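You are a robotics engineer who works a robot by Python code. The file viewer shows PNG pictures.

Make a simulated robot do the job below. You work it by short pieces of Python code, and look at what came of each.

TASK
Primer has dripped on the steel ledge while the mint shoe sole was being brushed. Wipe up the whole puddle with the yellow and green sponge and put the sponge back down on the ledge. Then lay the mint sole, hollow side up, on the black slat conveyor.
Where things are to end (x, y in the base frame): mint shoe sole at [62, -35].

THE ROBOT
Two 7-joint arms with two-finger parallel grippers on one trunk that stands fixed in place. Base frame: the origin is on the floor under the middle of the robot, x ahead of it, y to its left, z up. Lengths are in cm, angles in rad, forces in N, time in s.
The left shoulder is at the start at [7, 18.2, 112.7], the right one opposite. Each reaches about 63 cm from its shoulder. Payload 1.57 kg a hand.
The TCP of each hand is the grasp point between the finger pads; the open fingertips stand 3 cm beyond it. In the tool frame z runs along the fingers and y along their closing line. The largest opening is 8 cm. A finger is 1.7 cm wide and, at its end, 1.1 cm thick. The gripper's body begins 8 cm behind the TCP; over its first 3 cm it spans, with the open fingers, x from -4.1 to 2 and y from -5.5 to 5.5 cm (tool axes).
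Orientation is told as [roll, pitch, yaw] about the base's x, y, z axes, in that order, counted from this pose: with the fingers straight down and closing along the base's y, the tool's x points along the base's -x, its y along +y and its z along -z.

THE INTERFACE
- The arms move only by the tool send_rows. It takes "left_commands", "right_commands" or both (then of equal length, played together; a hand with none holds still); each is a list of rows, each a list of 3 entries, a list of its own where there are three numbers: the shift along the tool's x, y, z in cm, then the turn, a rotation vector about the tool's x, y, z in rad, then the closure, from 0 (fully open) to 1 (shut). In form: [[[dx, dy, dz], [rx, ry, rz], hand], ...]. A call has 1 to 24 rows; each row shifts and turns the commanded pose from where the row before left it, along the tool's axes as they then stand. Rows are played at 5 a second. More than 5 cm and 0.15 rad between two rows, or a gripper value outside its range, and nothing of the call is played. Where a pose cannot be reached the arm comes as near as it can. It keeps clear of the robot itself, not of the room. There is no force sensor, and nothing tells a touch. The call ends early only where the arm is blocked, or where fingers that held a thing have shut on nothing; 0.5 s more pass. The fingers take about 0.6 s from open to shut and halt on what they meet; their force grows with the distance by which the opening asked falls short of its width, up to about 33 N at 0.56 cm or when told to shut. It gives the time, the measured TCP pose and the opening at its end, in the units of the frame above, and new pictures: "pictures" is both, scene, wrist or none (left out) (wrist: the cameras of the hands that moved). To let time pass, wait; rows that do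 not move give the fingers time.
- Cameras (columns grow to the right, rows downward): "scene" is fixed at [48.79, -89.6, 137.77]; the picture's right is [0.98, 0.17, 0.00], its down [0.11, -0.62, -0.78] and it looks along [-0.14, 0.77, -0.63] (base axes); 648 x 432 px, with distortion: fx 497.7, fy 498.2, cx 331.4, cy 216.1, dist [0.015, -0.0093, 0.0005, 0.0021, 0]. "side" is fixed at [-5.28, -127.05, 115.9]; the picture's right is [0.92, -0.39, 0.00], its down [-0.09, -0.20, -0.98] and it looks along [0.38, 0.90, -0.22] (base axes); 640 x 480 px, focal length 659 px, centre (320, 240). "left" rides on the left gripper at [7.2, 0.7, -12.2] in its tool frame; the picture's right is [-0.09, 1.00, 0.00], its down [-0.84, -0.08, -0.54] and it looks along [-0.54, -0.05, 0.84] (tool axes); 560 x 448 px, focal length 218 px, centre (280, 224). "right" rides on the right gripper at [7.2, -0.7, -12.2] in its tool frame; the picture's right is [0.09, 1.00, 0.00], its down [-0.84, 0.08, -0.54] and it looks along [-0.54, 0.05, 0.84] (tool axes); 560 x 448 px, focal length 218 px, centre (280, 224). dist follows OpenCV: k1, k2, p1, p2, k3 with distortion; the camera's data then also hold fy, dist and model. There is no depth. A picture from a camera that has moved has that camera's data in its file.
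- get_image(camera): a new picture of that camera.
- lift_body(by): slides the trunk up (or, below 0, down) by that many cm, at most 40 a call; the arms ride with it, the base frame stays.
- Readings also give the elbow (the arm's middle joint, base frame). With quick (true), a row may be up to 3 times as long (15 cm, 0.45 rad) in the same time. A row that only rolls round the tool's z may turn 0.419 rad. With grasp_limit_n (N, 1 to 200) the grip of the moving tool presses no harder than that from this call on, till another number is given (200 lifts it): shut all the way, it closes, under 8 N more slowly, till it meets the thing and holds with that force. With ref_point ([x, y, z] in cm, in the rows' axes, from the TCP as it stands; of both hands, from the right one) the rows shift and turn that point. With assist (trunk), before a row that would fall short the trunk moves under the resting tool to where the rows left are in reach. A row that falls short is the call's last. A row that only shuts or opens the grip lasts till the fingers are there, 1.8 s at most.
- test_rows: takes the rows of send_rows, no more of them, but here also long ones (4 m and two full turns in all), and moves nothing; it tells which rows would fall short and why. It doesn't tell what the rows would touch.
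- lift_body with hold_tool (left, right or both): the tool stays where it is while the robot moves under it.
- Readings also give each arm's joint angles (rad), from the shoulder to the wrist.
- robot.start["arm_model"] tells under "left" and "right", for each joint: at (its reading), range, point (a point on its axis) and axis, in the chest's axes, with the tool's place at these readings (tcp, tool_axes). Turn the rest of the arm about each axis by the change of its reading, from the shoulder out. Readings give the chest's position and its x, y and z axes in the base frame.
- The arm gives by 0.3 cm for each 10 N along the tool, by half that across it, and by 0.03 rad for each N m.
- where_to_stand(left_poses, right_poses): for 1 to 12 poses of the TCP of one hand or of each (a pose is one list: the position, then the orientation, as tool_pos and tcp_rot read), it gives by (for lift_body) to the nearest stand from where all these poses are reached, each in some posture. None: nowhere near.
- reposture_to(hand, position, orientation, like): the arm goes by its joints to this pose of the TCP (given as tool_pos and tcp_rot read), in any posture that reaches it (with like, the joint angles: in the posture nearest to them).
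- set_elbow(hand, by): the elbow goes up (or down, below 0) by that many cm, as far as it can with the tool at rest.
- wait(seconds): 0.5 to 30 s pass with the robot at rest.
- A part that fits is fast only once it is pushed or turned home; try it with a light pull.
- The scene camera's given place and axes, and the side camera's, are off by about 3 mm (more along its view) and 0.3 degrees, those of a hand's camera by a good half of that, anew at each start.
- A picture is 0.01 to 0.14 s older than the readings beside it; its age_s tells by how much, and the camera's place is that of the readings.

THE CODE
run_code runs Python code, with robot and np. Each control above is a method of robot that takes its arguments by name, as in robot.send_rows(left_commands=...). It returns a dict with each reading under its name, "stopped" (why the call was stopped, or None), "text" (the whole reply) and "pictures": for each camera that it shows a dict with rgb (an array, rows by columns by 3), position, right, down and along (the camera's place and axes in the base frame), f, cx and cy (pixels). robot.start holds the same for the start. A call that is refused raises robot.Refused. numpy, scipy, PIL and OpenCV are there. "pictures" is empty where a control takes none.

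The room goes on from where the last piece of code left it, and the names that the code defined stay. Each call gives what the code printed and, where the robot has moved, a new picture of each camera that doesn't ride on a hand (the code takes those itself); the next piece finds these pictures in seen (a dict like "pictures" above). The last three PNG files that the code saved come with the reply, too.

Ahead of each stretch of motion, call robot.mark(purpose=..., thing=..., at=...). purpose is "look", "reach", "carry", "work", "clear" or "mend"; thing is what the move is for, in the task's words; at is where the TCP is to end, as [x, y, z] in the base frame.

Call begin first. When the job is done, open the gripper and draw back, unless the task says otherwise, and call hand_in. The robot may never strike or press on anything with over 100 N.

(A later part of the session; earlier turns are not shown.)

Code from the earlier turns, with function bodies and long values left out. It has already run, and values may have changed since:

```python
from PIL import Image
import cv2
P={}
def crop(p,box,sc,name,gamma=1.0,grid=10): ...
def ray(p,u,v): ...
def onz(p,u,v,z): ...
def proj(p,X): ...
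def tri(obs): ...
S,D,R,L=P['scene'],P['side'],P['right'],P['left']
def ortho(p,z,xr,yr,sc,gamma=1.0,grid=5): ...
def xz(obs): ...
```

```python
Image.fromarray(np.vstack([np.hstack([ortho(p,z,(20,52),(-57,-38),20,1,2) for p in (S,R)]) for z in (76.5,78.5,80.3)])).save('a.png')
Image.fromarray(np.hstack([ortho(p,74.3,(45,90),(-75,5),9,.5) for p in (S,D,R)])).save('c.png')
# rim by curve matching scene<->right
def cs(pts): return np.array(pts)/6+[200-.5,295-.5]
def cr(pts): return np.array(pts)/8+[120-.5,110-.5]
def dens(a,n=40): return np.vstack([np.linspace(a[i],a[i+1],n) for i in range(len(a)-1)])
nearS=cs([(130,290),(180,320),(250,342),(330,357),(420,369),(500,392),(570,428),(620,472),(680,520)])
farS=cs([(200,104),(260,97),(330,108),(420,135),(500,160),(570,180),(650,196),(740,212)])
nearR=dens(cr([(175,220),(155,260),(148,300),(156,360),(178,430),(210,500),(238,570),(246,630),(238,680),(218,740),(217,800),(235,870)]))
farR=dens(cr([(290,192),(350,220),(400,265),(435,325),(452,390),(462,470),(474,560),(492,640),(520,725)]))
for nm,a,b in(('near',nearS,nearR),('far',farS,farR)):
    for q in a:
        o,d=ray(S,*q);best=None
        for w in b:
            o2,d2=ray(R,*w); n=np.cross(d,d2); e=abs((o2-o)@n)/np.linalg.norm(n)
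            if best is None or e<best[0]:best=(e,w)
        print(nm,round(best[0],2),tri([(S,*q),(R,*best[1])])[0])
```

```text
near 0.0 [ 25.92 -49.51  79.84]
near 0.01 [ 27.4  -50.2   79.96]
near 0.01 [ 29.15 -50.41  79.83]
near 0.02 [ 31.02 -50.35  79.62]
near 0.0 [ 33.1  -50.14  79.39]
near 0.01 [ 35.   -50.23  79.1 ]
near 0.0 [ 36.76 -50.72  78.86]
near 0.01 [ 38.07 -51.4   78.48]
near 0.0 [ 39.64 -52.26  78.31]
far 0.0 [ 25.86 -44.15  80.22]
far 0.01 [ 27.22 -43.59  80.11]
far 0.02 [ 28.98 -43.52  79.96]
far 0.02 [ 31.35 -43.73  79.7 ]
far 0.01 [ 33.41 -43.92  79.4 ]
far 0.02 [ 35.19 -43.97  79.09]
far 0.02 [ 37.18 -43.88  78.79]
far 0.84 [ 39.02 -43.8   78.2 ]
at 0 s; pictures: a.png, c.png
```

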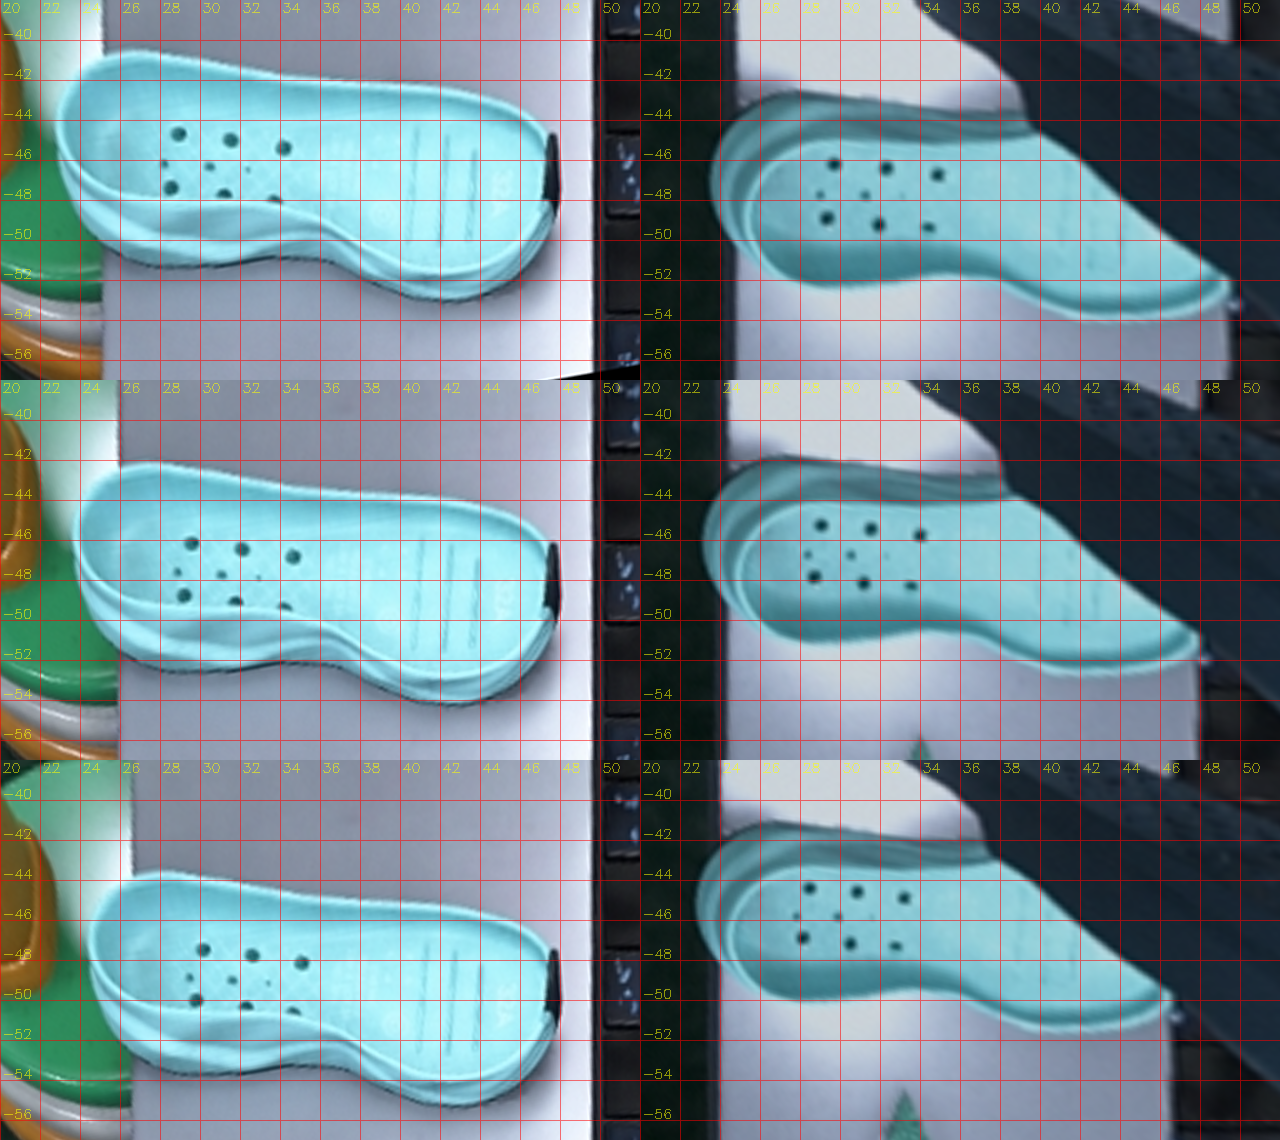

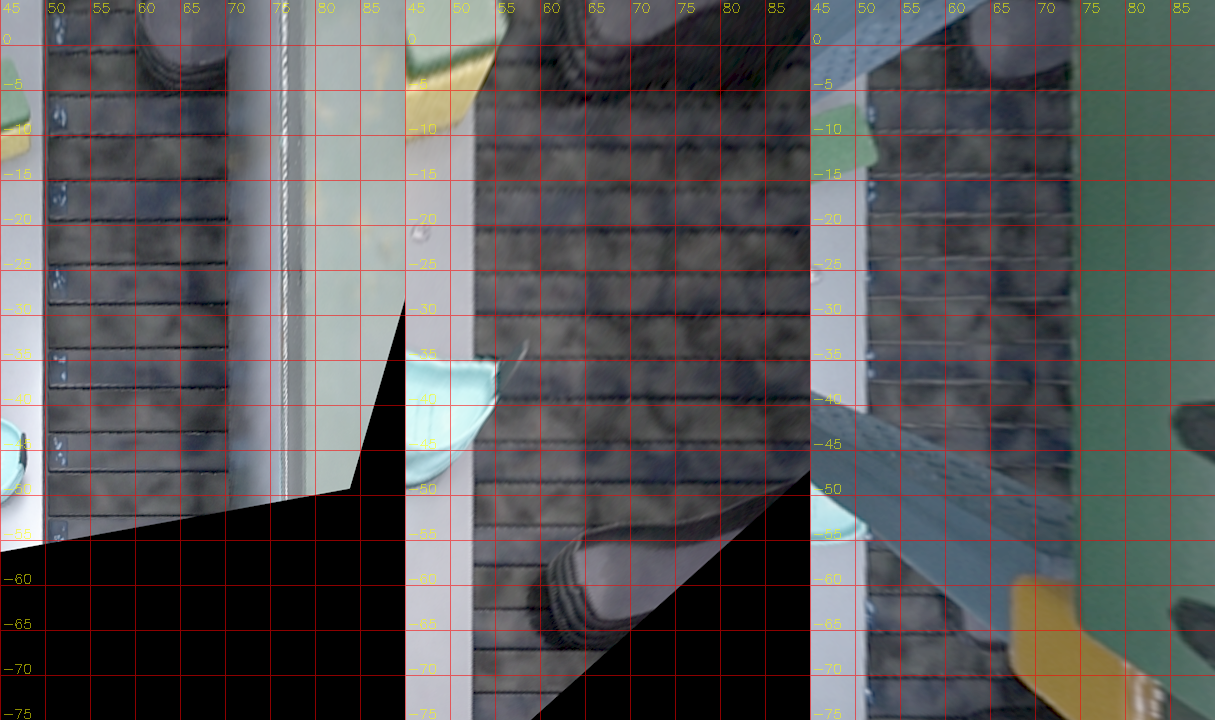

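```python
print('bottle cap',tri([(S,360.5,35),(L,320,152.5)]))
print('jar top',tri([(S,336.5,84),(L,190.5,130),(R,499.5,227)]))
print('blue lid',tri([(S,390.5,29.5),(L,512,149)]))
print(proj(D,R['position']),proj(D,[22.26,-24.27,109.3]),proj(D,[22.26,-28.3,106.3]),proj(D,[22.26,-24.27,130.3]))
crop(D,(130,0,290,170),6,'a.png',.8,10)
crop(S,(130,0,290,120),6,'b.png',.8,10)
from scipy.spatial.transform import Rotation as Rot
R0=np.diag([-1.,1,-1])
def rpy2R(r): return Rot.from_euler('xyz',r).as_matrix()@R0
def R2rpy(M): return Rot.from_matrix(M@R0.T).as_euler('xyz')
am=robot.start['arm_model']['right']
pts=np.array(am['point']);print(np.linalg.norm(pts[3]-pts[1]),np.linalg.norm(pts[5]-pts[3]))
def fk(q,arm='right'):
    m=robot.start['arm_model'][arm]; Rm=np.eye(3); t=np.zeros(3); J=[]
    for i in range(7):
        p=np.array(m['point'][i]);a=np.array(m['axis'][i]);a/=np.linalg.norm(a)
        J.append(Rm@p+t)
        r=Rot.from_rotvec(a*(q[i]-m['at'][i])).as_matrix()
        t=t+Rm@(p-r@p); Rm=Rm@r
    return Rm@np.array(m['tcp'])+t, Rm@np.array(m['tool_axes']).T, np.array(J)
for e in [0.035,0.2,0.3,.5,.7,.9,1.1]:
    q=list(am['at']);q[3]=e;J=fk(q)[2];print(e,np.linalg.norm(J[5]-J[1]))
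```

```text
bottle cap (array([34.74, 29.98, 96.58]), [array([ 0.1, -0.1]), array([-0.1, -0.2])])
jar top (array([31.67, 13.37, 91.32]), [array([-0.3, -0.4]), array([0.4, 0.7]), array([-0.5, -0.3])])
blue lid (array([39.73, 61.61, 87.69]), [array([-0.6,  0.3]), array([0.3, 1.2])])
[[179.307  51.955]] [[228.107 134.013]] [[235.606 155.281]] [[223.845  -6.456]]
21.961607409294974 20.279995069032932
0.035 42.07494421177773
0.2 42.2407294308712
0.3 42.20157503768993
0.5 41.80768693161418
0.7 40.99676203981551
0.9 39.776945025780364
1.1 38.16049404878547
at 0 s; pictures: a.png, b.png
```

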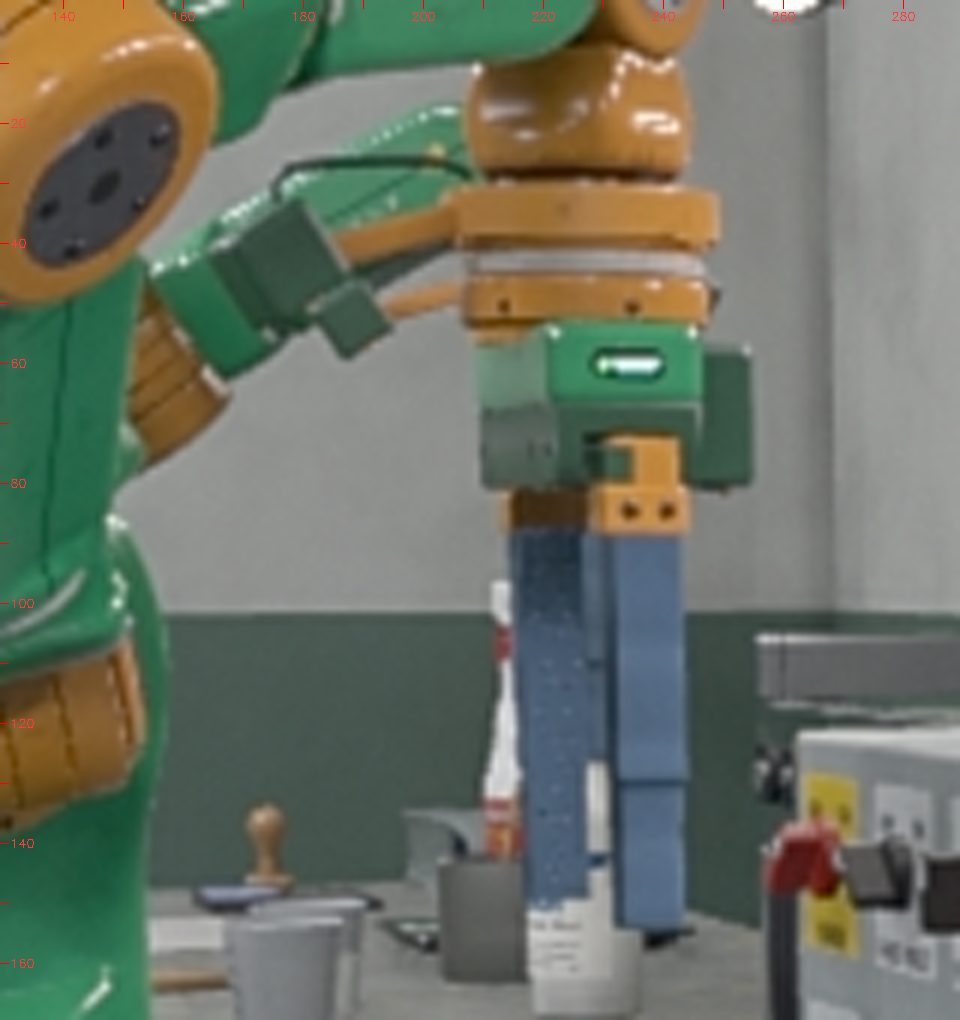

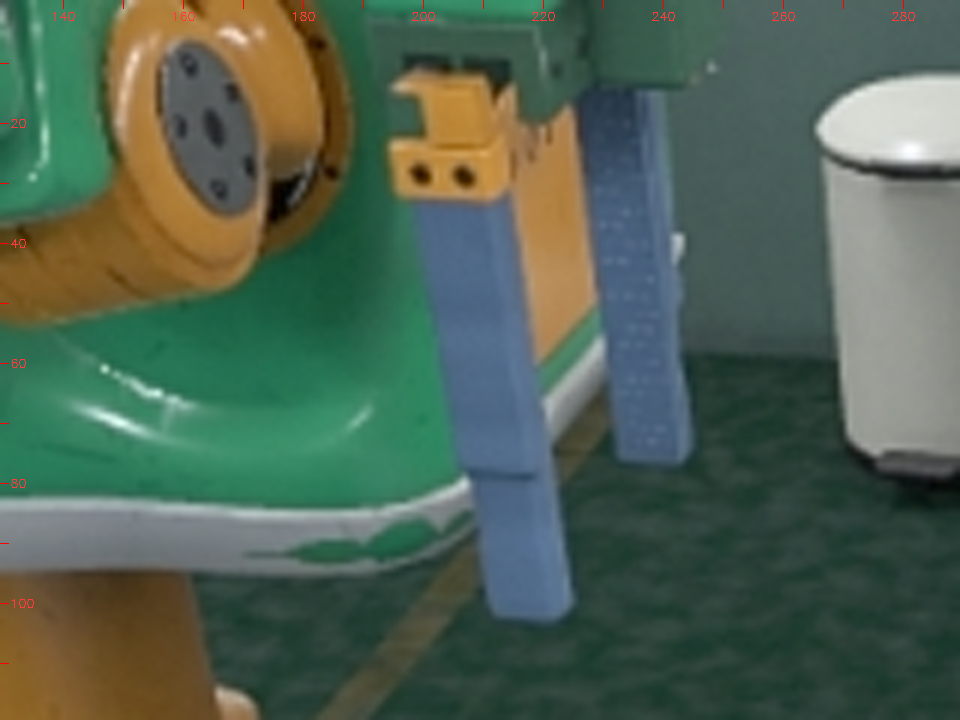

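```python
from scipy.spatial.transform import Slerp
from scipy.interpolate import PchipInterpolator
def ori(yaw,tilt=0): return rpy2R([0,-np.radians(tilt),np.radians(yaw)])
print(ori(-27,50)[:,2])
cur=[np.array(robot.start['right_tool_pos']),rpy2R(robot.start['right_tcp_rot'])]
def torows(poses,start=None):
    p,M=start or cur; rows=[]
    for q,N,g in poses:
        rows.append([(M.T@(np.array(q)-p)).round(4).tolist(),Rot.from_matrix(M.T@N).as_rotvec().round(5).tolist(),float(g)]); p,M=np.array(q,float),N
    return rows
def bez(ctrl,Ma,Mb,n,g,ease='both',rot=(0,1)):
    from math import comb
    c=np.array(ctrl,float);k=len(c)-1;t=np.linspace(0,1,400)
    B=sum(comb(k,i)*(t**i*(1-t)**(k-i))[:,None]*c[i] for i in range(k+1))
    s=np.r_[0,np.cumsum(np.linalg.norm(np.diff(B,axis=0),axis=1))];s/=s[-1]
    w=np.ones(n)
    if ease in('both','in'): w[:2]*=[.4,.75][:n]
    if ease in('both','out'): w[-2:]*=[.75,.4][-n:]
    u=np.cumsum(w)/w.sum(); sl=Slerp([0,1],Rot.from_matrix([Ma,Mb]))
    return [(np.array([np.interp(x,s,B[:,j]) for j in range(3)]),sl(np.clip((x-rot[0])/(rot[1]-rot[0]),0,1)).as_matrix(),g) for x in u]
def show(r):
    for k in ['time','stopped','right_tool_pos','right_tcp_rot','right_opening','right_joint angles','right_elbow','left_tool_pos','chest position']: print(k,r.get(k))
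def go(poses,**kw):
    global cur,last
    rows=torows(poses)
    r=robot.send_rows(right_commands=rows,**kw); last=r
    cur=[np.array(poses[-1][0],float),poses[-1][1]]
    show(r); print('cmd',cur[0],R2rpy(cur[1]))
    if r['stopped']: print(r['text'])
    return r
def pose(p,M): return list(map(float,p))+R2rpy(M).tolist()
for t in (45,50,55):
    try: print(t,robot.where_to_stand(right_poses=[pose([43.1,-12.7,80.2],ori(18.5)),pose([35,-33,80],ori(0)),pose([32,-47,79.6],ori(-3,t)),pose([59.3,-33,77.5],ori(-27,t)),pose([59.3,-33,83],ori(-27,t))])['text'])
    except robot.Refused as e: print(e)
ps=bez([cur[0],[40,-14.4,103],[43.1,-12.7,88]],cur[1],ori(18.5),11,0)+bez([[43.1,-12.7,88],[43.1,-12.7,80.2]],ori(18.5),ori(18.5),5,0)
print(robot.test_rows(right_commands=torows(ps))['text'])
```

```text
[ 0.683 -0.348 -0.643]
45 by: None
50 by: -20.0
55 by: -20.0
right hand would fall short: row 8, 9, 10, 11, 13, 14, 15, 16 (row 8: joint 1, 2 at its end (1 is at the shoulder); short by 1.2 cm and 0.017 rad; another posture of the arm reaches the last pose; with assist the robot looks for a place from which the rows are in reach)
at 0 s; pictures: scene, side
```

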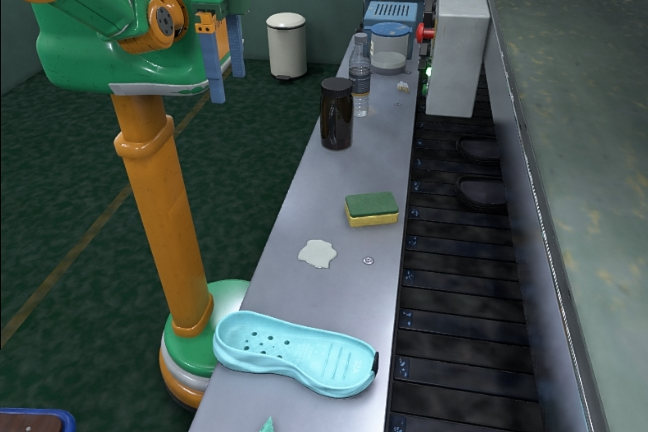

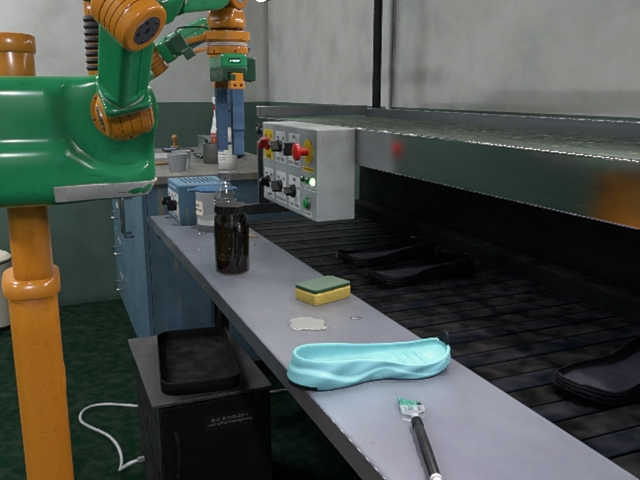

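```python
from scipy.optimize import least_squares
rng=np.array(am['range'])
off=np.array(robot.start['right_tool_pos'])-np.array(am['tcp'])
def ik(p,M,q0,dz=0,w=.02,arm='right',qref=None):
    qref=np.array(q0 if qref is None else qref)
    def f(q):
        t,N,_=fk(q,arm); return np.r_[t+off+[0,0,dz]-p,20*Rot.from_matrix(M.T@N).as_rotvec(),w*(q-qref)]
    r=least_squares(f,np.clip(q0,rng[:,0]+.02,rng[:,1]-.02),bounds=(rng[:,0]+.01,rng[:,1]-.01))
    return r.x,np.linalg.norm(r.fun[:6]),fk(r.x,arm)[2][3]+off+[0,0,dz]
keys=[([43.1,-12.7,88],ori(18.5)),([43.1,-12.7,80.2],ori(18.5)),([35,-17,80],ori(0)),([35,-33,80],ori(0)),([43.1,-12.7,88],ori(18.5)),([37,-30,88],ori(8,25)),([32,-47,86],ori(-3,50)),([32,-47,79.6],ori(-3,50)),([45,-40,84],ori(-15,50)),([59.3,-33,83],ori(-27,50)),([59.3,-33,77.5],ori(-27,50))]
for dz in (0,-8,-14,-20):
    q=np.array([1.6,.6,1.4,1.2,1.3,1.5,1.5]);
    for q in (np.array([1.6,.6,1.4,1.2,1.3,1.5,2]),np.array([1.6,.6,1.4,1.2,-1.3,1.5,-2.5]),np.array([1.6,.6,-1.4,1.2,-1.3,1.5,-2.5])):
        print('dz',dz)
        for p,M in keys:
            q,e,el=ik(np.array(p),M,q,dz); print(p,q.round(2),round(e,2),el.round(0))
    break
```

```text
dz 0
[43.1, -12.7, 88] [ 1.87 -0.39  2.56  1.    0.8   1.16  2.55] 2.17 [ 28. -11. 117.]
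[43.1, -12.7, 80.2] [ 1.64 -0.39  2.56  0.94  0.83  0.95  2.57] 1.22 [ 28. -11. 112.]
[35, -17, 80] [ 1.8  -0.39  2.56  1.61  1.29  0.8   2.16] 3.04 [ 28. -11. 116.]
[35, -33, 80] [ 1.75 -0.01  2.4   1.52  1.25  0.78  1.84] 0.0 [ 29. -20. 115.]
[43.1, -12.7, 88] [ 1.87 -0.39  2.56  1.    0.8   1.16  2.55] 2.17 [ 28. -11. 117.]
[37, -30, 88] [ 1.88 -0.27  2.16  2.07  1.99  1.15  1.08] 0.0 [ 28. -14. 118.]
[32, -47, 86] [1.61 0.62 2.21 1.63 2.25 1.52 0.7 ] 0.0 [ 24. -32. 112.]
[32, -47, 79.6] [1.34 0.68 2.47 1.39 2.36 1.42 0.67] 0.0 [ 22. -33. 107.]
[45, -40, 84] [1.73 0.22 2.53 1.63 2.63 0.92 0.76] 0.0 [ 28. -24. 114.]
[59.3, -33, 83] [ 1.4   0.01  2.56  0.61  2.85 -0.05  1.08] 0.52 [ 28. -20. 107.]
[59.3, -33, 77.5] [ 1.13  0.12  2.56  0.22  2.85 -0.14  1.12] 1.8 [ 26. -22. 102.]
dz 0
[43.1, -12.7, 88] [ 1.    0.23 -0.66  1.27 -2.4   1.99 -2.88] 0.0 [ 26. -22. 102.]
[43.1, -12.7, 80.2] [ 0.87  0.22 -0.72  1.11 -2.48  1.72 -2.95] 0.0 [ 25. -21. 100.]
[35, -17, 80] [ 0.48  0.46 -0.53  1.77 -2.48  1.93 -2.54] 0.0 [ 18. -27.  96.]
[35, -33, 80] [ 0.39  0.85 -0.28  1.52 -2.24  1.71 -2.99] 0.0 [ 15. -34. 100.]
[43.1, -12.7, 88] [ 0.99  0.22 -0.64  1.27 -2.42  2.   -2.89] 0.0 [ 26. -22. 102.]
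[37, -30, 88] [ 0.05  0.86  0.17  2.07 -2.22  1.62 -2.99] 0.0 [ 10. -35.  99.]
[32, -47, 86] [-1.14  1.04  0.74  1.81 -2.1   0.32 -2.99] 2.95 [ -1. -38. 107.]
[32, -47, 79.6] [-1.14  1.42  0.18  1.39 -2.22 -0.33 -2.57] 0.0 [  6. -40. 109.]
[45, -40, 84] [-1.14  2.47 -0.23  1.65 -0.57 -0.61 -2.99] 0.99 [ 23. -32. 118.]
[59.3, -33, 83] [-1.14  2.56  0.07  1.37 -0.38 -0.19 -2.99] 9.91 [ 25. -30. 118.]
[59.3, -33, 77.5] [-1.14  2.56  0.03  1.45 -0.36 -0.23 -2.99] 13.52 [ 25. -30. 118.]
dz 0
[43.1, -12.7, 88] [ 1.51  0.46 -1.64  1.27 -1.59  1.46 -2.65] 0.0 [ 28. -26. 111.]
[43.1, -12.7, 80.2] [ 1.33  0.38 -1.7   1.11 -1.68  1.28 -2.7 ] 0.0 [ 28. -24. 107.]
[35, -17, 80] [ 1.29  0.79 -1.73  1.77 -1.84  1.27 -2.11] 0.0 [ 23. -32. 108.]
[35, -33, 80] [ 1.27  1.18 -1.7   1.52 -1.67  1.16 -2.77] 0.0 [ 17. -38. 109.]
[43.1, -12.7, 88] [ 1.51  0.46 -1.64  1.27 -1.59  1.46 -2.65] 0.0 [ 28. -26. 111.]
[37, -30, 88] [ 1.44  1.52 -1.7   2.07 -1.92  0.96 -2.62] 0.0 [ 11. -40. 112.]
[32, -47, 86] [ 0.91  1.85 -1.8   1.63 -2.35 -0.25 -2.36] 0.0 [  4. -40. 115.]
[32, -47, 79.6] [ 0.79  1.58 -1.94  1.39 -1.88 -0.47 -2.75] 0.0 [  8. -40. 111.]
[45, -40, 84] [ 0.81  1.35 -1.38  1.63 -2.85  0.49 -1.73] 0.0 [ 13. -39. 108.]
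[59.3, -33, 83] [ 1.11  0.43 -1.35  0.54 -2.62  0.6  -2.03] 0.0 [ 26. -25. 104.]
[59.3, -33, 77.5] [ 1.03  0.28 -1.44  0.21 -2.61  0.35 -1.96] 1.79 [ 26. -22. 102.]
at 0 s; pictures: none, as the robot has not moved
```

```python
for dz in (-8,-14,-20):
    q=np.array([1.6,.6,-1.4,1.2,-1.3,1.5,-2.5]);print('dz',dz)
    for p,M in keys:
        q,e,el=ik(np.array(p),M,q,dz); print(p,q.round(2),round(e,2),el.round(0))
print(robot.test_rows(left_commands=[[[0,0,-1],[0,0,0],0]]*20)['text'])
print(robot.test_rows(left_commands=[[[1.5,0,-.5],[0,0,0],0]]*9)['text'])
for t in (45,50,55):
  for pp in ([59.3,-33,77.5],[58,-33,77.5]):
    print(t,pp,robot.where_to_stand(right_poses=[pose(pp,ori(-27,t))])['text'])
  print(t,'grasp',robot.where_to_stand(right_poses=[pose([32,-47,79.6],ori(-3,t))])['text'])
```

```text
dz -8
[43.1, -12.7, 88] [ 1.69  0.45 -1.56  1.26 -1.49  1.66 -2.65] 0.0 [ 28. -26. 107.]
[43.1, -12.7, 80.2] [ 1.51  0.46 -1.64  1.27 -1.59  1.47 -2.65] 0.0 [ 28. -26. 103.]
[35, -17, 80] [ 1.5   0.86 -1.65  1.9  -1.65  1.46 -2.09] 0.0 [ 23. -33. 103.]
[35, -33, 80] [ 1.5   1.28 -1.65  1.66 -1.6   1.43 -2.75] 0.0 [ 16. -38. 104.]
[43.1, -12.7, 88] [ 1.69  0.45 -1.57  1.26 -1.48  1.65 -2.65] 0.0 [ 28. -26. 107.]
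[37, -30, 88] [ 1.69  1.54 -1.57  2.1  -1.69  1.27 -2.7 ] 0.0 [ 10. -40. 105.]
[32, -47, 86] [ 0.42  2.12 -1.31  1.8  -2.4  -0.32 -2.1 ] 0.0 [  4. -38. 114.]
[32, -47, 79.6] [ 0.65  1.89 -1.57  1.68 -2.24 -0.28 -2.42] 0.0 [  4. -40. 108.]
[45, -40, 84] [ 0.98  1.51 -1.28  1.83 -2.44  0.66 -2.09] 0.0 [ 10. -40. 103.]
[59.3, -33, 83] [ 1.25  0.64 -1.33  0.96 -2.55  0.91 -2.07] 0.0 [ 25. -30.  99.]
[59.3, -33, 77.5] [ 1.15  0.53 -1.35  0.74 -2.62  0.72 -2.01] 0.0 [ 26. -27.  97.]
dz -14
[43.1, -12.7, 88] [ 1.82  0.4  -1.52  1.14 -1.42  1.81 -2.7 ] 0.0 [ 28. -25. 104.]
[43.1, -12.7, 80.2] [ 1.65  0.46 -1.58  1.28 -1.51  1.62 -2.64] 0.0 [ 28. -26. 100.]
[35, -17, 80] [ 1.67  0.86 -1.58  1.91 -1.49  1.61 -2.09] 0.0 [ 23. -33. 100.]
[35, -33, 80] [ 1.67  1.28 -1.59  1.67 -1.53  1.65 -2.75] 0.0 [ 16. -39.  99.]
[43.1, -12.7, 88] [ 1.83  0.4  -1.52  1.14 -1.41  1.8  -2.7 ] 0.0 [ 27. -25. 104.]
[37, -30, 88] [ 1.86  1.48 -1.47  2.02 -1.55  1.51 -2.73] 0.0 [ 11. -40. 100.]
[32, -47, 86] [ 1.01  2.2  -1.32  2.05 -1.57  0.36 -2.99] 3.17 [ -2. -37. 105.]
[32, -47, 79.6] [ 0.24  2.14 -1.25  1.79 -2.12 -0.4  -2.33] 0.0 [  6. -38. 108.]
[45, -40, 84] [-0.26  2.05 -0.18  1.88 -2.28  0.43 -1.78] 0.0 [ 12. -38. 107.]
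[59.3, -33, 83] [-1.14  2.56  0.58  1.19 -1.93  0.6  -1.7 ] 1.25 [ 25. -29. 105.]
[59.3, -33, 77.5] [-1.14  2.56  0.4   1.31 -2.17  0.46 -1.34] 3.66 [ 25. -30. 104.]
dz -20
[43.1, -12.7, 88] [ 1.97  0.29 -1.49  0.89 -1.38  1.95 -2.81] 0.0 [ 27. -22. 101.]
[43.1, -12.7, 80.2] [ 1.78  0.42 -1.53  1.19 -1.43  1.76 -2.68] 0.0 [ 28. -25.  97.]
[35, -17, 80] [ 1.83  0.83 -1.52  1.84 -1.34  1.75 -2.11] 0.0 [ 23. -33.  97.]
[35, -33, 80] [ 1.85  1.23 -1.55  1.59 -1.47  1.85 -2.76] 0.0 [ 16. -38.  95.]
[43.1, -12.7, 88] [ 1.97  0.29 -1.49  0.89 -1.38  1.95 -2.81] 0.0 [ 27. -22. 101.]
[37, -30, 88] [ 2.01  1.35 -1.38  1.87 -1.46  1.73 -2.74] 0.0 [ 13. -39.  96.]
[32, -47, 86] [ 1.53  2.1  -1.23  2.01 -1.57  0.99 -2.99] 3.64 [ -2. -38.  94.]
[32, -47, 79.6] [ 0.98  2.2  -1.33  2.05 -1.57  0.32 -2.99] 3.12 [ -2. -37.  99.]
[45, -40, 84] [ 1.29  1.53 -1.06  1.86 -2.02  1.07 -2.48] 0.0 [ 10. -40.  93.]
[59.3, -33, 83] [ 1.52  0.67 -1.25  1.04 -2.4   1.19 -2.28] 0.0 [ 26. -30.  92.]
[59.3, -33, 77.5] [ 1.38  0.69 -1.28  1.06 -2.47  1.08 -2.18] 0.0 [ 25. -30.  90.]
left hand would fall short: row 9, 10, 11, 12, 13, 14, 15, 16, 17, 18, 19, 20 (row 9: the arm would meet the robot's body; short by 0.8 cm and 0.0 rad; the last pose is in reach with the trunk moved by 15.0 cm; with assist the robot looks for a place from which the rows are in reach)
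left hand would fall short: row 7, 8, 9 (row 7: joint 1, 6 at its end (1 is at the shoulder); short by 0.7 cm and 0.0 rad; another posture of the arm reaches the last pose; with assist the robot looks for a place from which the rows are in reach)
45 [59.3, -33, 77.5] by: -20.0
45 [58, -33, 77.5] by: -20.0
45 grasp by: -10.0
50 [59.3, -33, 77.5] by: -20.0
50 [58, -33, 77.5] by: -20.0
50 grasp by: -10.0
55 [59.3, -33, 77.5] by: -20.0
55 [58, -33, 77.5] by: -20.0
55 grasp by: -10.0
at 0 s; pictures: scene, side
```

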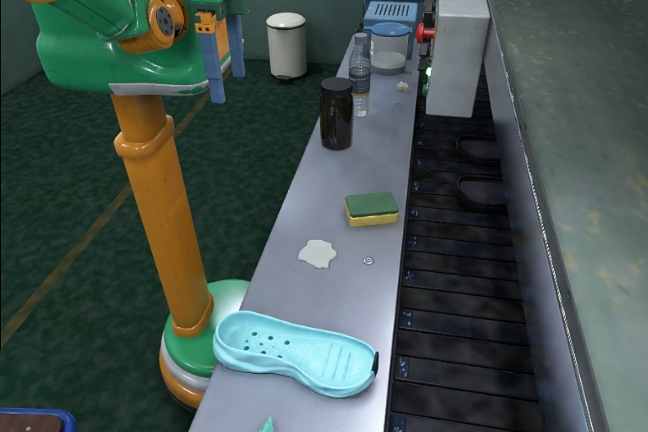

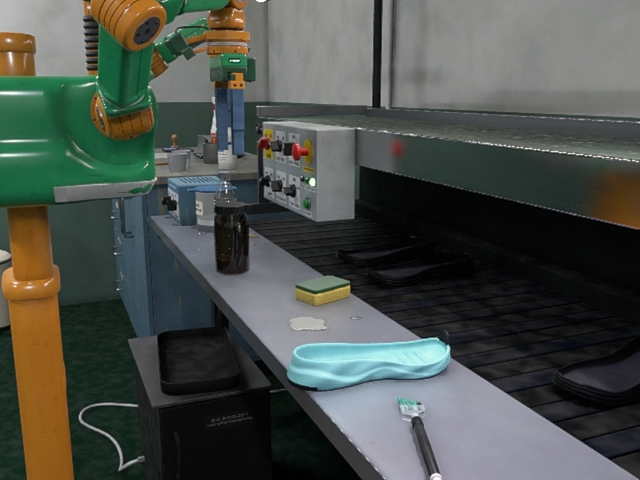

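```python
FL=np.diag([-1.,-1,1])
def orf(yaw,tilt=0): return ori(yaw,tilt)@FL
dz=-7
for q in (np.array([1.6,.5,-1.5,1.2,-1.5,1.6,.5]),np.array([1.4,.4,-1.1,1.2,-1.9,1.8,.4])):
    print()
    for i,(p,M) in enumerate(keys):
        q,e,el=ik(np.array(p),M@FL,q,dz); print(p,q.round(2),round(e,2),el.round(0))
qa=np.array(am['at']); qb,e,el=ik(np.array([43.1,-12.7,89]),orf(18.5),np.array([1.6,.45,-1.35,1.2,-1.7,1.7,.45]),dz)
print(qb,e,el)
for t in np.linspace(0,1,11):
    p,M,J=fk(qa+(qb-qa)*t); p=p+off+[0,0,dz]; print(p.round(1),M[:,2].round(2),'cam',(p+M@[9.6,0,-13.7]).round(1),'elbow',(J[3]+off+[0,0,dz]).round(1))
```

```text
[43.1, -12.7, 88] [ 1.64  0.46 -1.53  1.27 -1.53  1.66  0.5 ] 0.0 [ 28. -26. 107.]
[43.1, -12.7, 80.2] [ 1.47  0.45 -1.6   1.26 -1.64  1.47  0.49] 0.0 [ 28. -26. 103.]
[35, -17, 80] [ 1.44  0.86 -1.61  1.9  -1.7   1.47  1.05] 0.0 [ 23. -33. 103.]
[35, -33, 80] [ 1.43  1.27 -1.6   1.65 -1.62  1.41  0.39] 0.0 [ 16. -38. 104.]
[43.1, -12.7, 88] [ 1.65  0.46 -1.55  1.27 -1.52  1.65  0.5 ] 0.0 [ 28. -26. 107.]
[37, -30, 88] [ 1.63  1.55 -1.56  2.11 -1.72  1.23  0.44] 0.0 [ 10. -40. 106.]
[32, -47, 86] [ 1.95  2.17 -1.98  1.78 -1.46  0.71 -0.45] 0.0 [ -2. -37. 101.]
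[32, -47, 79.6] [ 2.13  2.18 -2.31  1.65 -1.43  0.55 -0.63] 0.0 [ -1. -37.  98.]
[45, -40, 84] [ 1.82  1.48 -2.22  1.81 -2.52  0.59  1.19] 0.0 [ 11. -40. 105.]
[59.3, -33, 83] [ 1.53  0.6  -2.03  0.93 -2.25  0.7   1.37] 0.0 [ 26. -29. 104.]
[59.3, -33, 77.5] [ 1.34  0.48 -2.03  0.67 -2.28  0.55  1.4 ] 0.0 [ 27. -26. 100.]

[43.1, -12.7, 88] [ 1.4   0.4  -1.1   1.27 -1.85  1.9   0.47] 0.0 [ 28. -25. 103.]
[43.1, -12.7, 80.2] [ 1.22  0.41 -1.18  1.26 -1.95  1.7   0.44] 0.0 [ 27. -25.  99.]
[35, -17, 80] [ 1.04  0.8  -1.1   1.9  -1.89  1.75  0.98] 0.0 [ 22. -32.  98.]
[35, -33, 80] [ 0.98  1.23 -1.03  1.65 -1.76  1.57  0.37] 0.0 [ 15. -38. 101.]
[43.1, -12.7, 88] [ 1.43  0.41 -1.16  1.27 -1.81  1.87  0.48] 0.0 [ 28. -25. 104.]
[37, -30, 88] [ 1.32  1.55 -1.24  2.11 -1.72  1.24  0.44] 0.0 [ 10. -40. 106.]
[32, -47, 86] [ 1.79  2.13 -1.93  1.78 -1.36  0.61 -0.48] 0.0 [ -2. -38. 103.]
[32, -47, 79.6] [ 2.    2.12 -2.3   1.65 -1.3   0.45 -0.68] 0.0 [ -1. -38. 100.]
[45, -40, 84] [ 1.77  1.49 -2.16  1.81 -2.52  0.6   1.18] 0.0 [ 11. -40. 105.]
[59.3, -33, 83] [ 1.51  0.61 -1.99  0.93 -2.27  0.71  1.35] 0.0 [ 26. -29. 104.]
[59.3, -33, 77.5] [ 1.33  0.48 -1.99  0.67 -2.3   0.56  1.39] 0.0 [ 27. -26. 100.]
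[ 1.571  0.442 -1.359  1.263 -1.634  1.774  0.492] 4.194086475988865e-06 [ 27.908 -25.564 106.064]
[ 22.3 -24.3 102.3] [ 0.  0. -1.] cam [ 12.6 -24.3 116. ] elbow [  6.3 -35.9 118.5]
[ 24.4 -26.  101.8] [ 0.08  0.16 -0.98] cam [ 14.5 -24.4 115.2] elbow [  6. -38. 115.]
[ 26.5 -27.3 100.5] [ 0.13  0.29 -0.95] cam [ 17.9 -24.7 114.6] elbow [  6.6 -39.4 111.3]
[ 28.7 -27.7  98.5] [ 0.14  0.4  -0.9 ] cam [ 22.5 -25.1 113.8] elbow [  8.3 -40.  107.9]
[ 31.1 -26.9  96.2] [ 0.12  0.48 -0.87] cam [ 27.9 -25.1 112.5] elbow [ 10.8 -39.9 105. ]
[ 33.5 -25.   93.8] [ 0.08  0.53 -0.85] cam [ 33.7 -24.1 110.5] elbow [ 13.8 -39.  102.8]
[ 35.8 -22.2  91.8] [ 0.02  0.53 -0.85] cam [ 39.2 -21.9 108.1] elbow [ 17.3 -37.4 101.7]
[ 37.7 -19.2  90.1] [-0.05  0.47 -0.88] cam [ 44.  -18.7 105.7] elbow [ 20.7 -35.1 101.5]
[ 39.5 -16.3  89. ] [-0.08  0.37 -0.93] cam [ 47.7 -15.1 103.5] elbow [ 23.7 -32.3 102.3]
[ 41.1 -14.1  88.5] [-0.07  0.2  -0.98] cam [ 50.4 -11.9 102.3] elbow [ 26.2 -29.1 103.9]
[ 43.1 -12.7  89. ] [-0. -0. -1.] cam [ 52.2  -9.7 102.7] elbow [ 27.9 -25.6 106.1]
at 0 s; pictures: none, as the robot has not moved
```

```python
robot.mark(purpose='reach',thing='yellow and green sponge',at=[43.1,-12.7,80.2])
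r=robot.lift_body(by=-7);show(r)
M=orf(18.5)
r=robot.reposture_to(hand='right',position=[43.1,-12.7,88],orientation=R2rpy(M).tolist(),like=[1.6,.45,-1.45,1.27,-1.6,1.7,.5]);show(r)
cur=[np.array(r['right_tool_pos']),rpy2R(r['right_tcp_rot'])]
def pic(c): return robot.get_image(camera=c)['pictures'][c]
R1=pic('right')
def overlay(p,polys,sc=2,name='a.png',gamma=1):
    a=cv2.resize(((p['rgb']/255.)**gamma*255).astype(np.uint8),None,fx=sc,fy=sc,interpolation=cv2.INTER_CUBIC).copy()
    for X in polys:
        cv2.polylines(a,[((proj(p,X)+.5)*sc).astype(np.int32)],True,(255,0,0),1)
    Image.fromarray(a).save(name)
sp=np.array([[39.73,-17.01,79.3],[48.56,-14.14,79.3],[46.47,-8.32,79.3],[37.69,-11.33,79.3]])
overlay(R1,[sp])
```

```text
time 1.4
stopped None
right_tool_pos [22.27, -24.38, 102.31]
right_tcp_rot [0.0, 0.003, -0.001]
right_opening 7.97
right_joint angles [0.223, 2.157, 0.419, 2.142, -0.721, 1.728, -2.436]
right_elbow [5.99, -36.02, 118.65]
left_tool_pos [34.5, 25.23, 103.9]
chest position [0.12, 0.06, 105.57]
time 4.6
stopped None
right_tool_pos [43.26, -12.78, 88.02]
right_tcp_rot [0.003, 0.001, -2.819]
right_opening 7.97
right_joint angles [1.597, 0.452, -1.445, 1.272, -1.593, 1.707, 0.499]
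right_elbow [27.74, -25.95, 106.57]
left_tool_pos [34.73, 25.35, 103.92]
chest position [0.23, 0.05, 105.69]
at 5 s; pictures: scene, side, a.png
```

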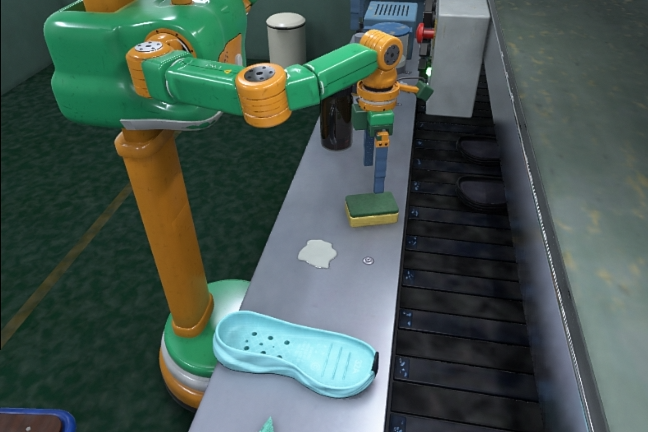

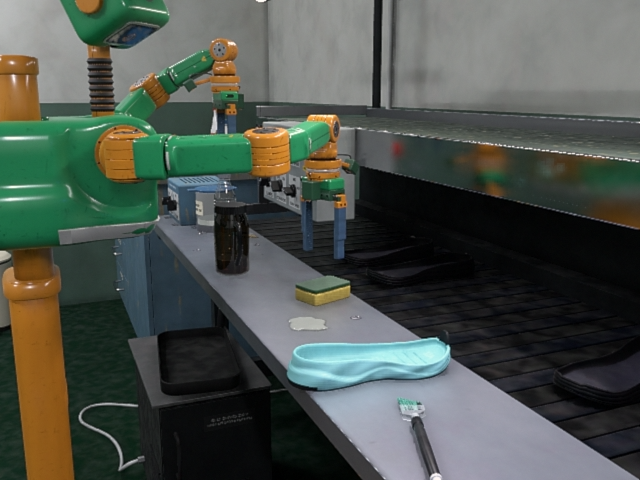

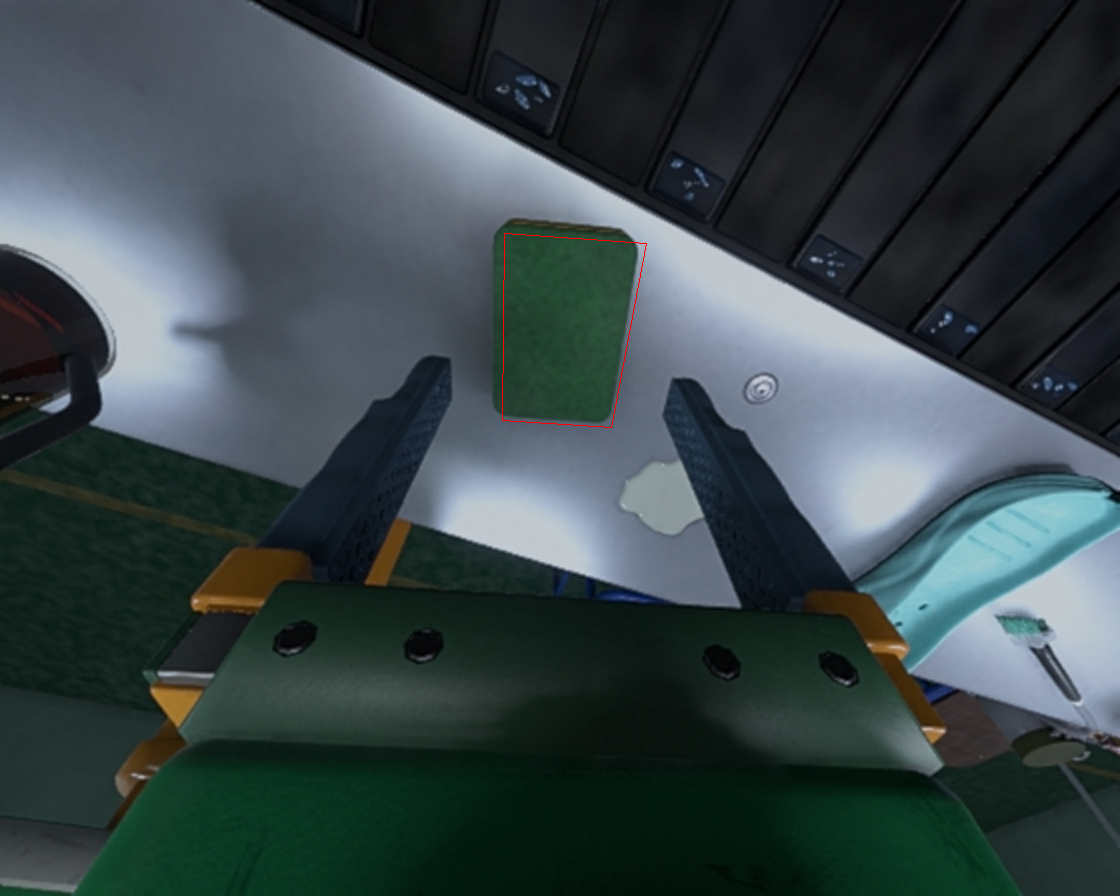

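```python
def fingers(p,M,w=8):
    out=[]
    for s in(-1,1):
        out.append(np.array([p+M@np.array(v) for v in [(.85,s*w/2,3),(.85,s*(w/2+1.1),3),(-.85,s*(w/2+1.1),3),(-.85,s*w/2,3)]]))
    return out
F=fingers(*cur,7.97)
print([proj(R1,f) for f in F])
crop(R1,(190,90,400,240),6,'a.png',.7,10)
print(tri([(S,367.6,260),(R,266.4,222.4),(R1,380,193.5)]))
print(onz(R1,380,193.5,76.4))
S1=pic('scene');D1=pic('side')
print([proj(S1,f) for f in F],[proj(D1,f) for f in F])
crop(S1,(340,140,420,230),10,'b.png',.7,10)
crop(D1,(285,225,365,310),10,'c.png',.7,10)
```

```text
[array([[231.916, 179.353],
       [216.671, 178.054],
       [218.135, 199.075],
       [232.542, 200.235]]), array([[339.272, 188.506],
       [353.675, 189.734],
       [347.804, 209.51 ],
       [334.151, 208.411]])]
(array([ 44.12, -25.4 ,  76.01]), [array([0.7, 0.6]), array([ 0.7, -0.2]), array([0.7, 1.3])])
[ 44.317 -24.965  76.4  ]
[array([[373.84 , 166.499],
       [372.635, 163.431],
       [364.041, 164.149],
       [365.172, 167.229]]), array([[383.26 , 190.465],
       [384.663, 194.033],
       [375.331, 194.877],
       [374.013, 191.293]])] [array([[311.835, 250.186],
       [308.26 , 249.233],
       [301.741, 250.561],
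       [305.305, 251.531]]), array([[339.105, 257.455],
       [343.069, 258.512],
       [336.465, 260.003],
       [332.508, 258.927]])]
at 5 s; pictures: a.png, b.png, c.png
```

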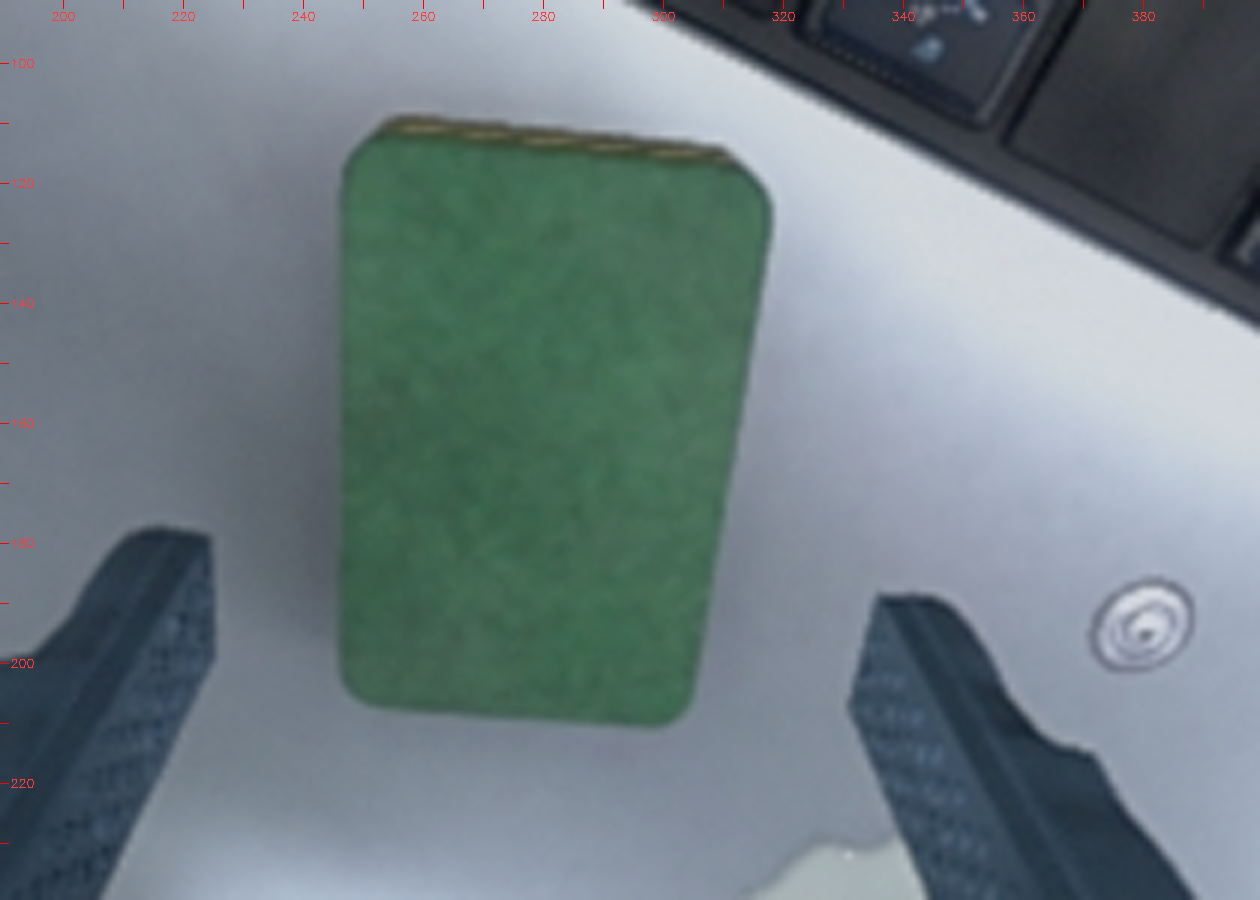

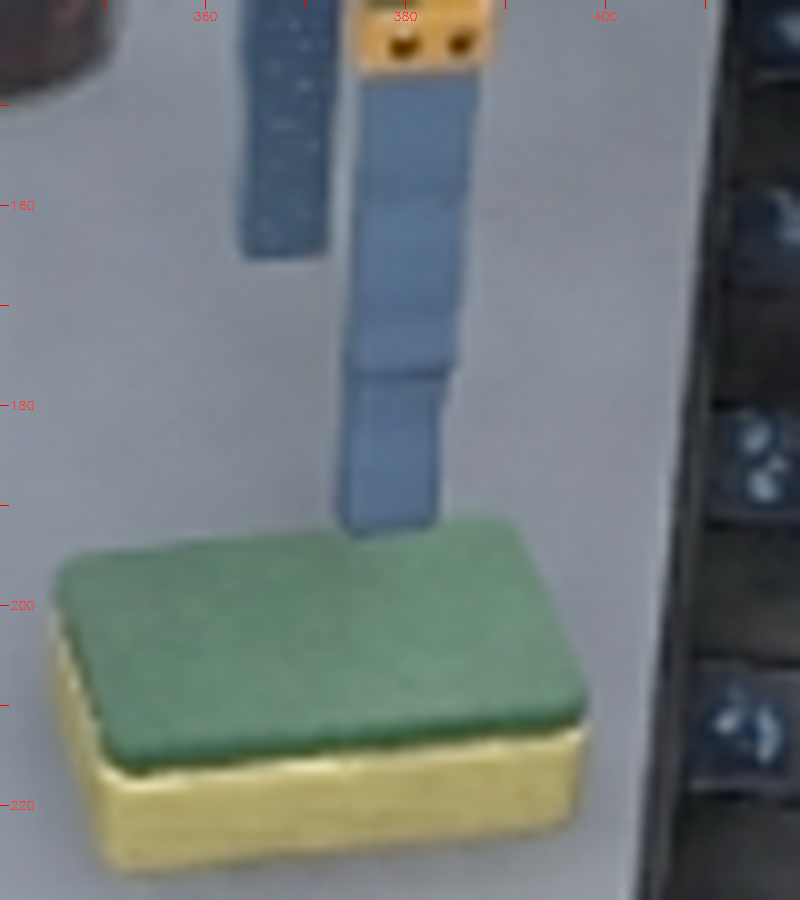

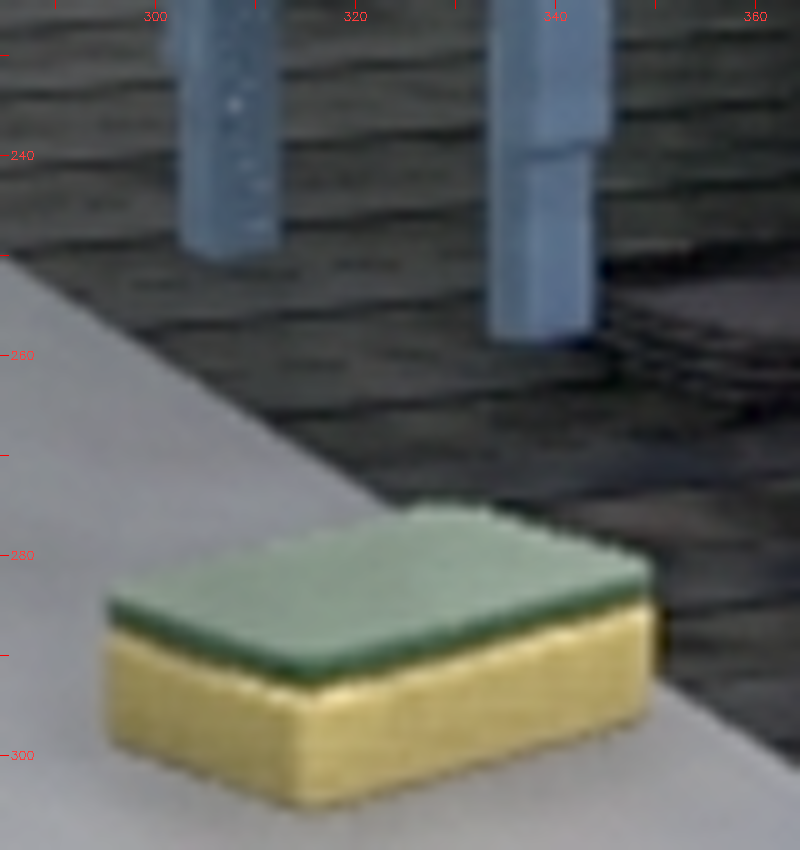

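```python
Ms=orf(18.5); G=np.array([43.15,-12.8,80.0])
ps=bez([cur[0],G],cur[1],Ms,5,0)+[(G,Ms,1)]
t=robot.test_rows(right_commands=torows(ps))['text'];print(t)
if 'short' not in t:
    r=go(ps,grasp_limit_n=16)
    overlay(pic('right'),[sp])
    crop(pic('side'),(275,245,375,340),8,'b.png',.7,10)
```

```text
every row is in reach
time 9.4
stopped None
right_tool_pos [42.87, -12.68, 79.92]
right_tcp_rot [0.0, -0.005, -2.819]
right_opening 3.07
right_joint angles [1.414, 0.457, -1.515, 1.272, -1.702, 1.517, 0.49]
right_elbow [27.4, -26.07, 102.47]
left_tool_pos [34.73, 25.37, 103.91]
chest position [0.23, 0.07, 105.69]
cmd [ 43.15 -12.8   80.  ] [ 0.     0.    -2.819]
at 9 s; pictures: scene, side, a.png, b.png
```

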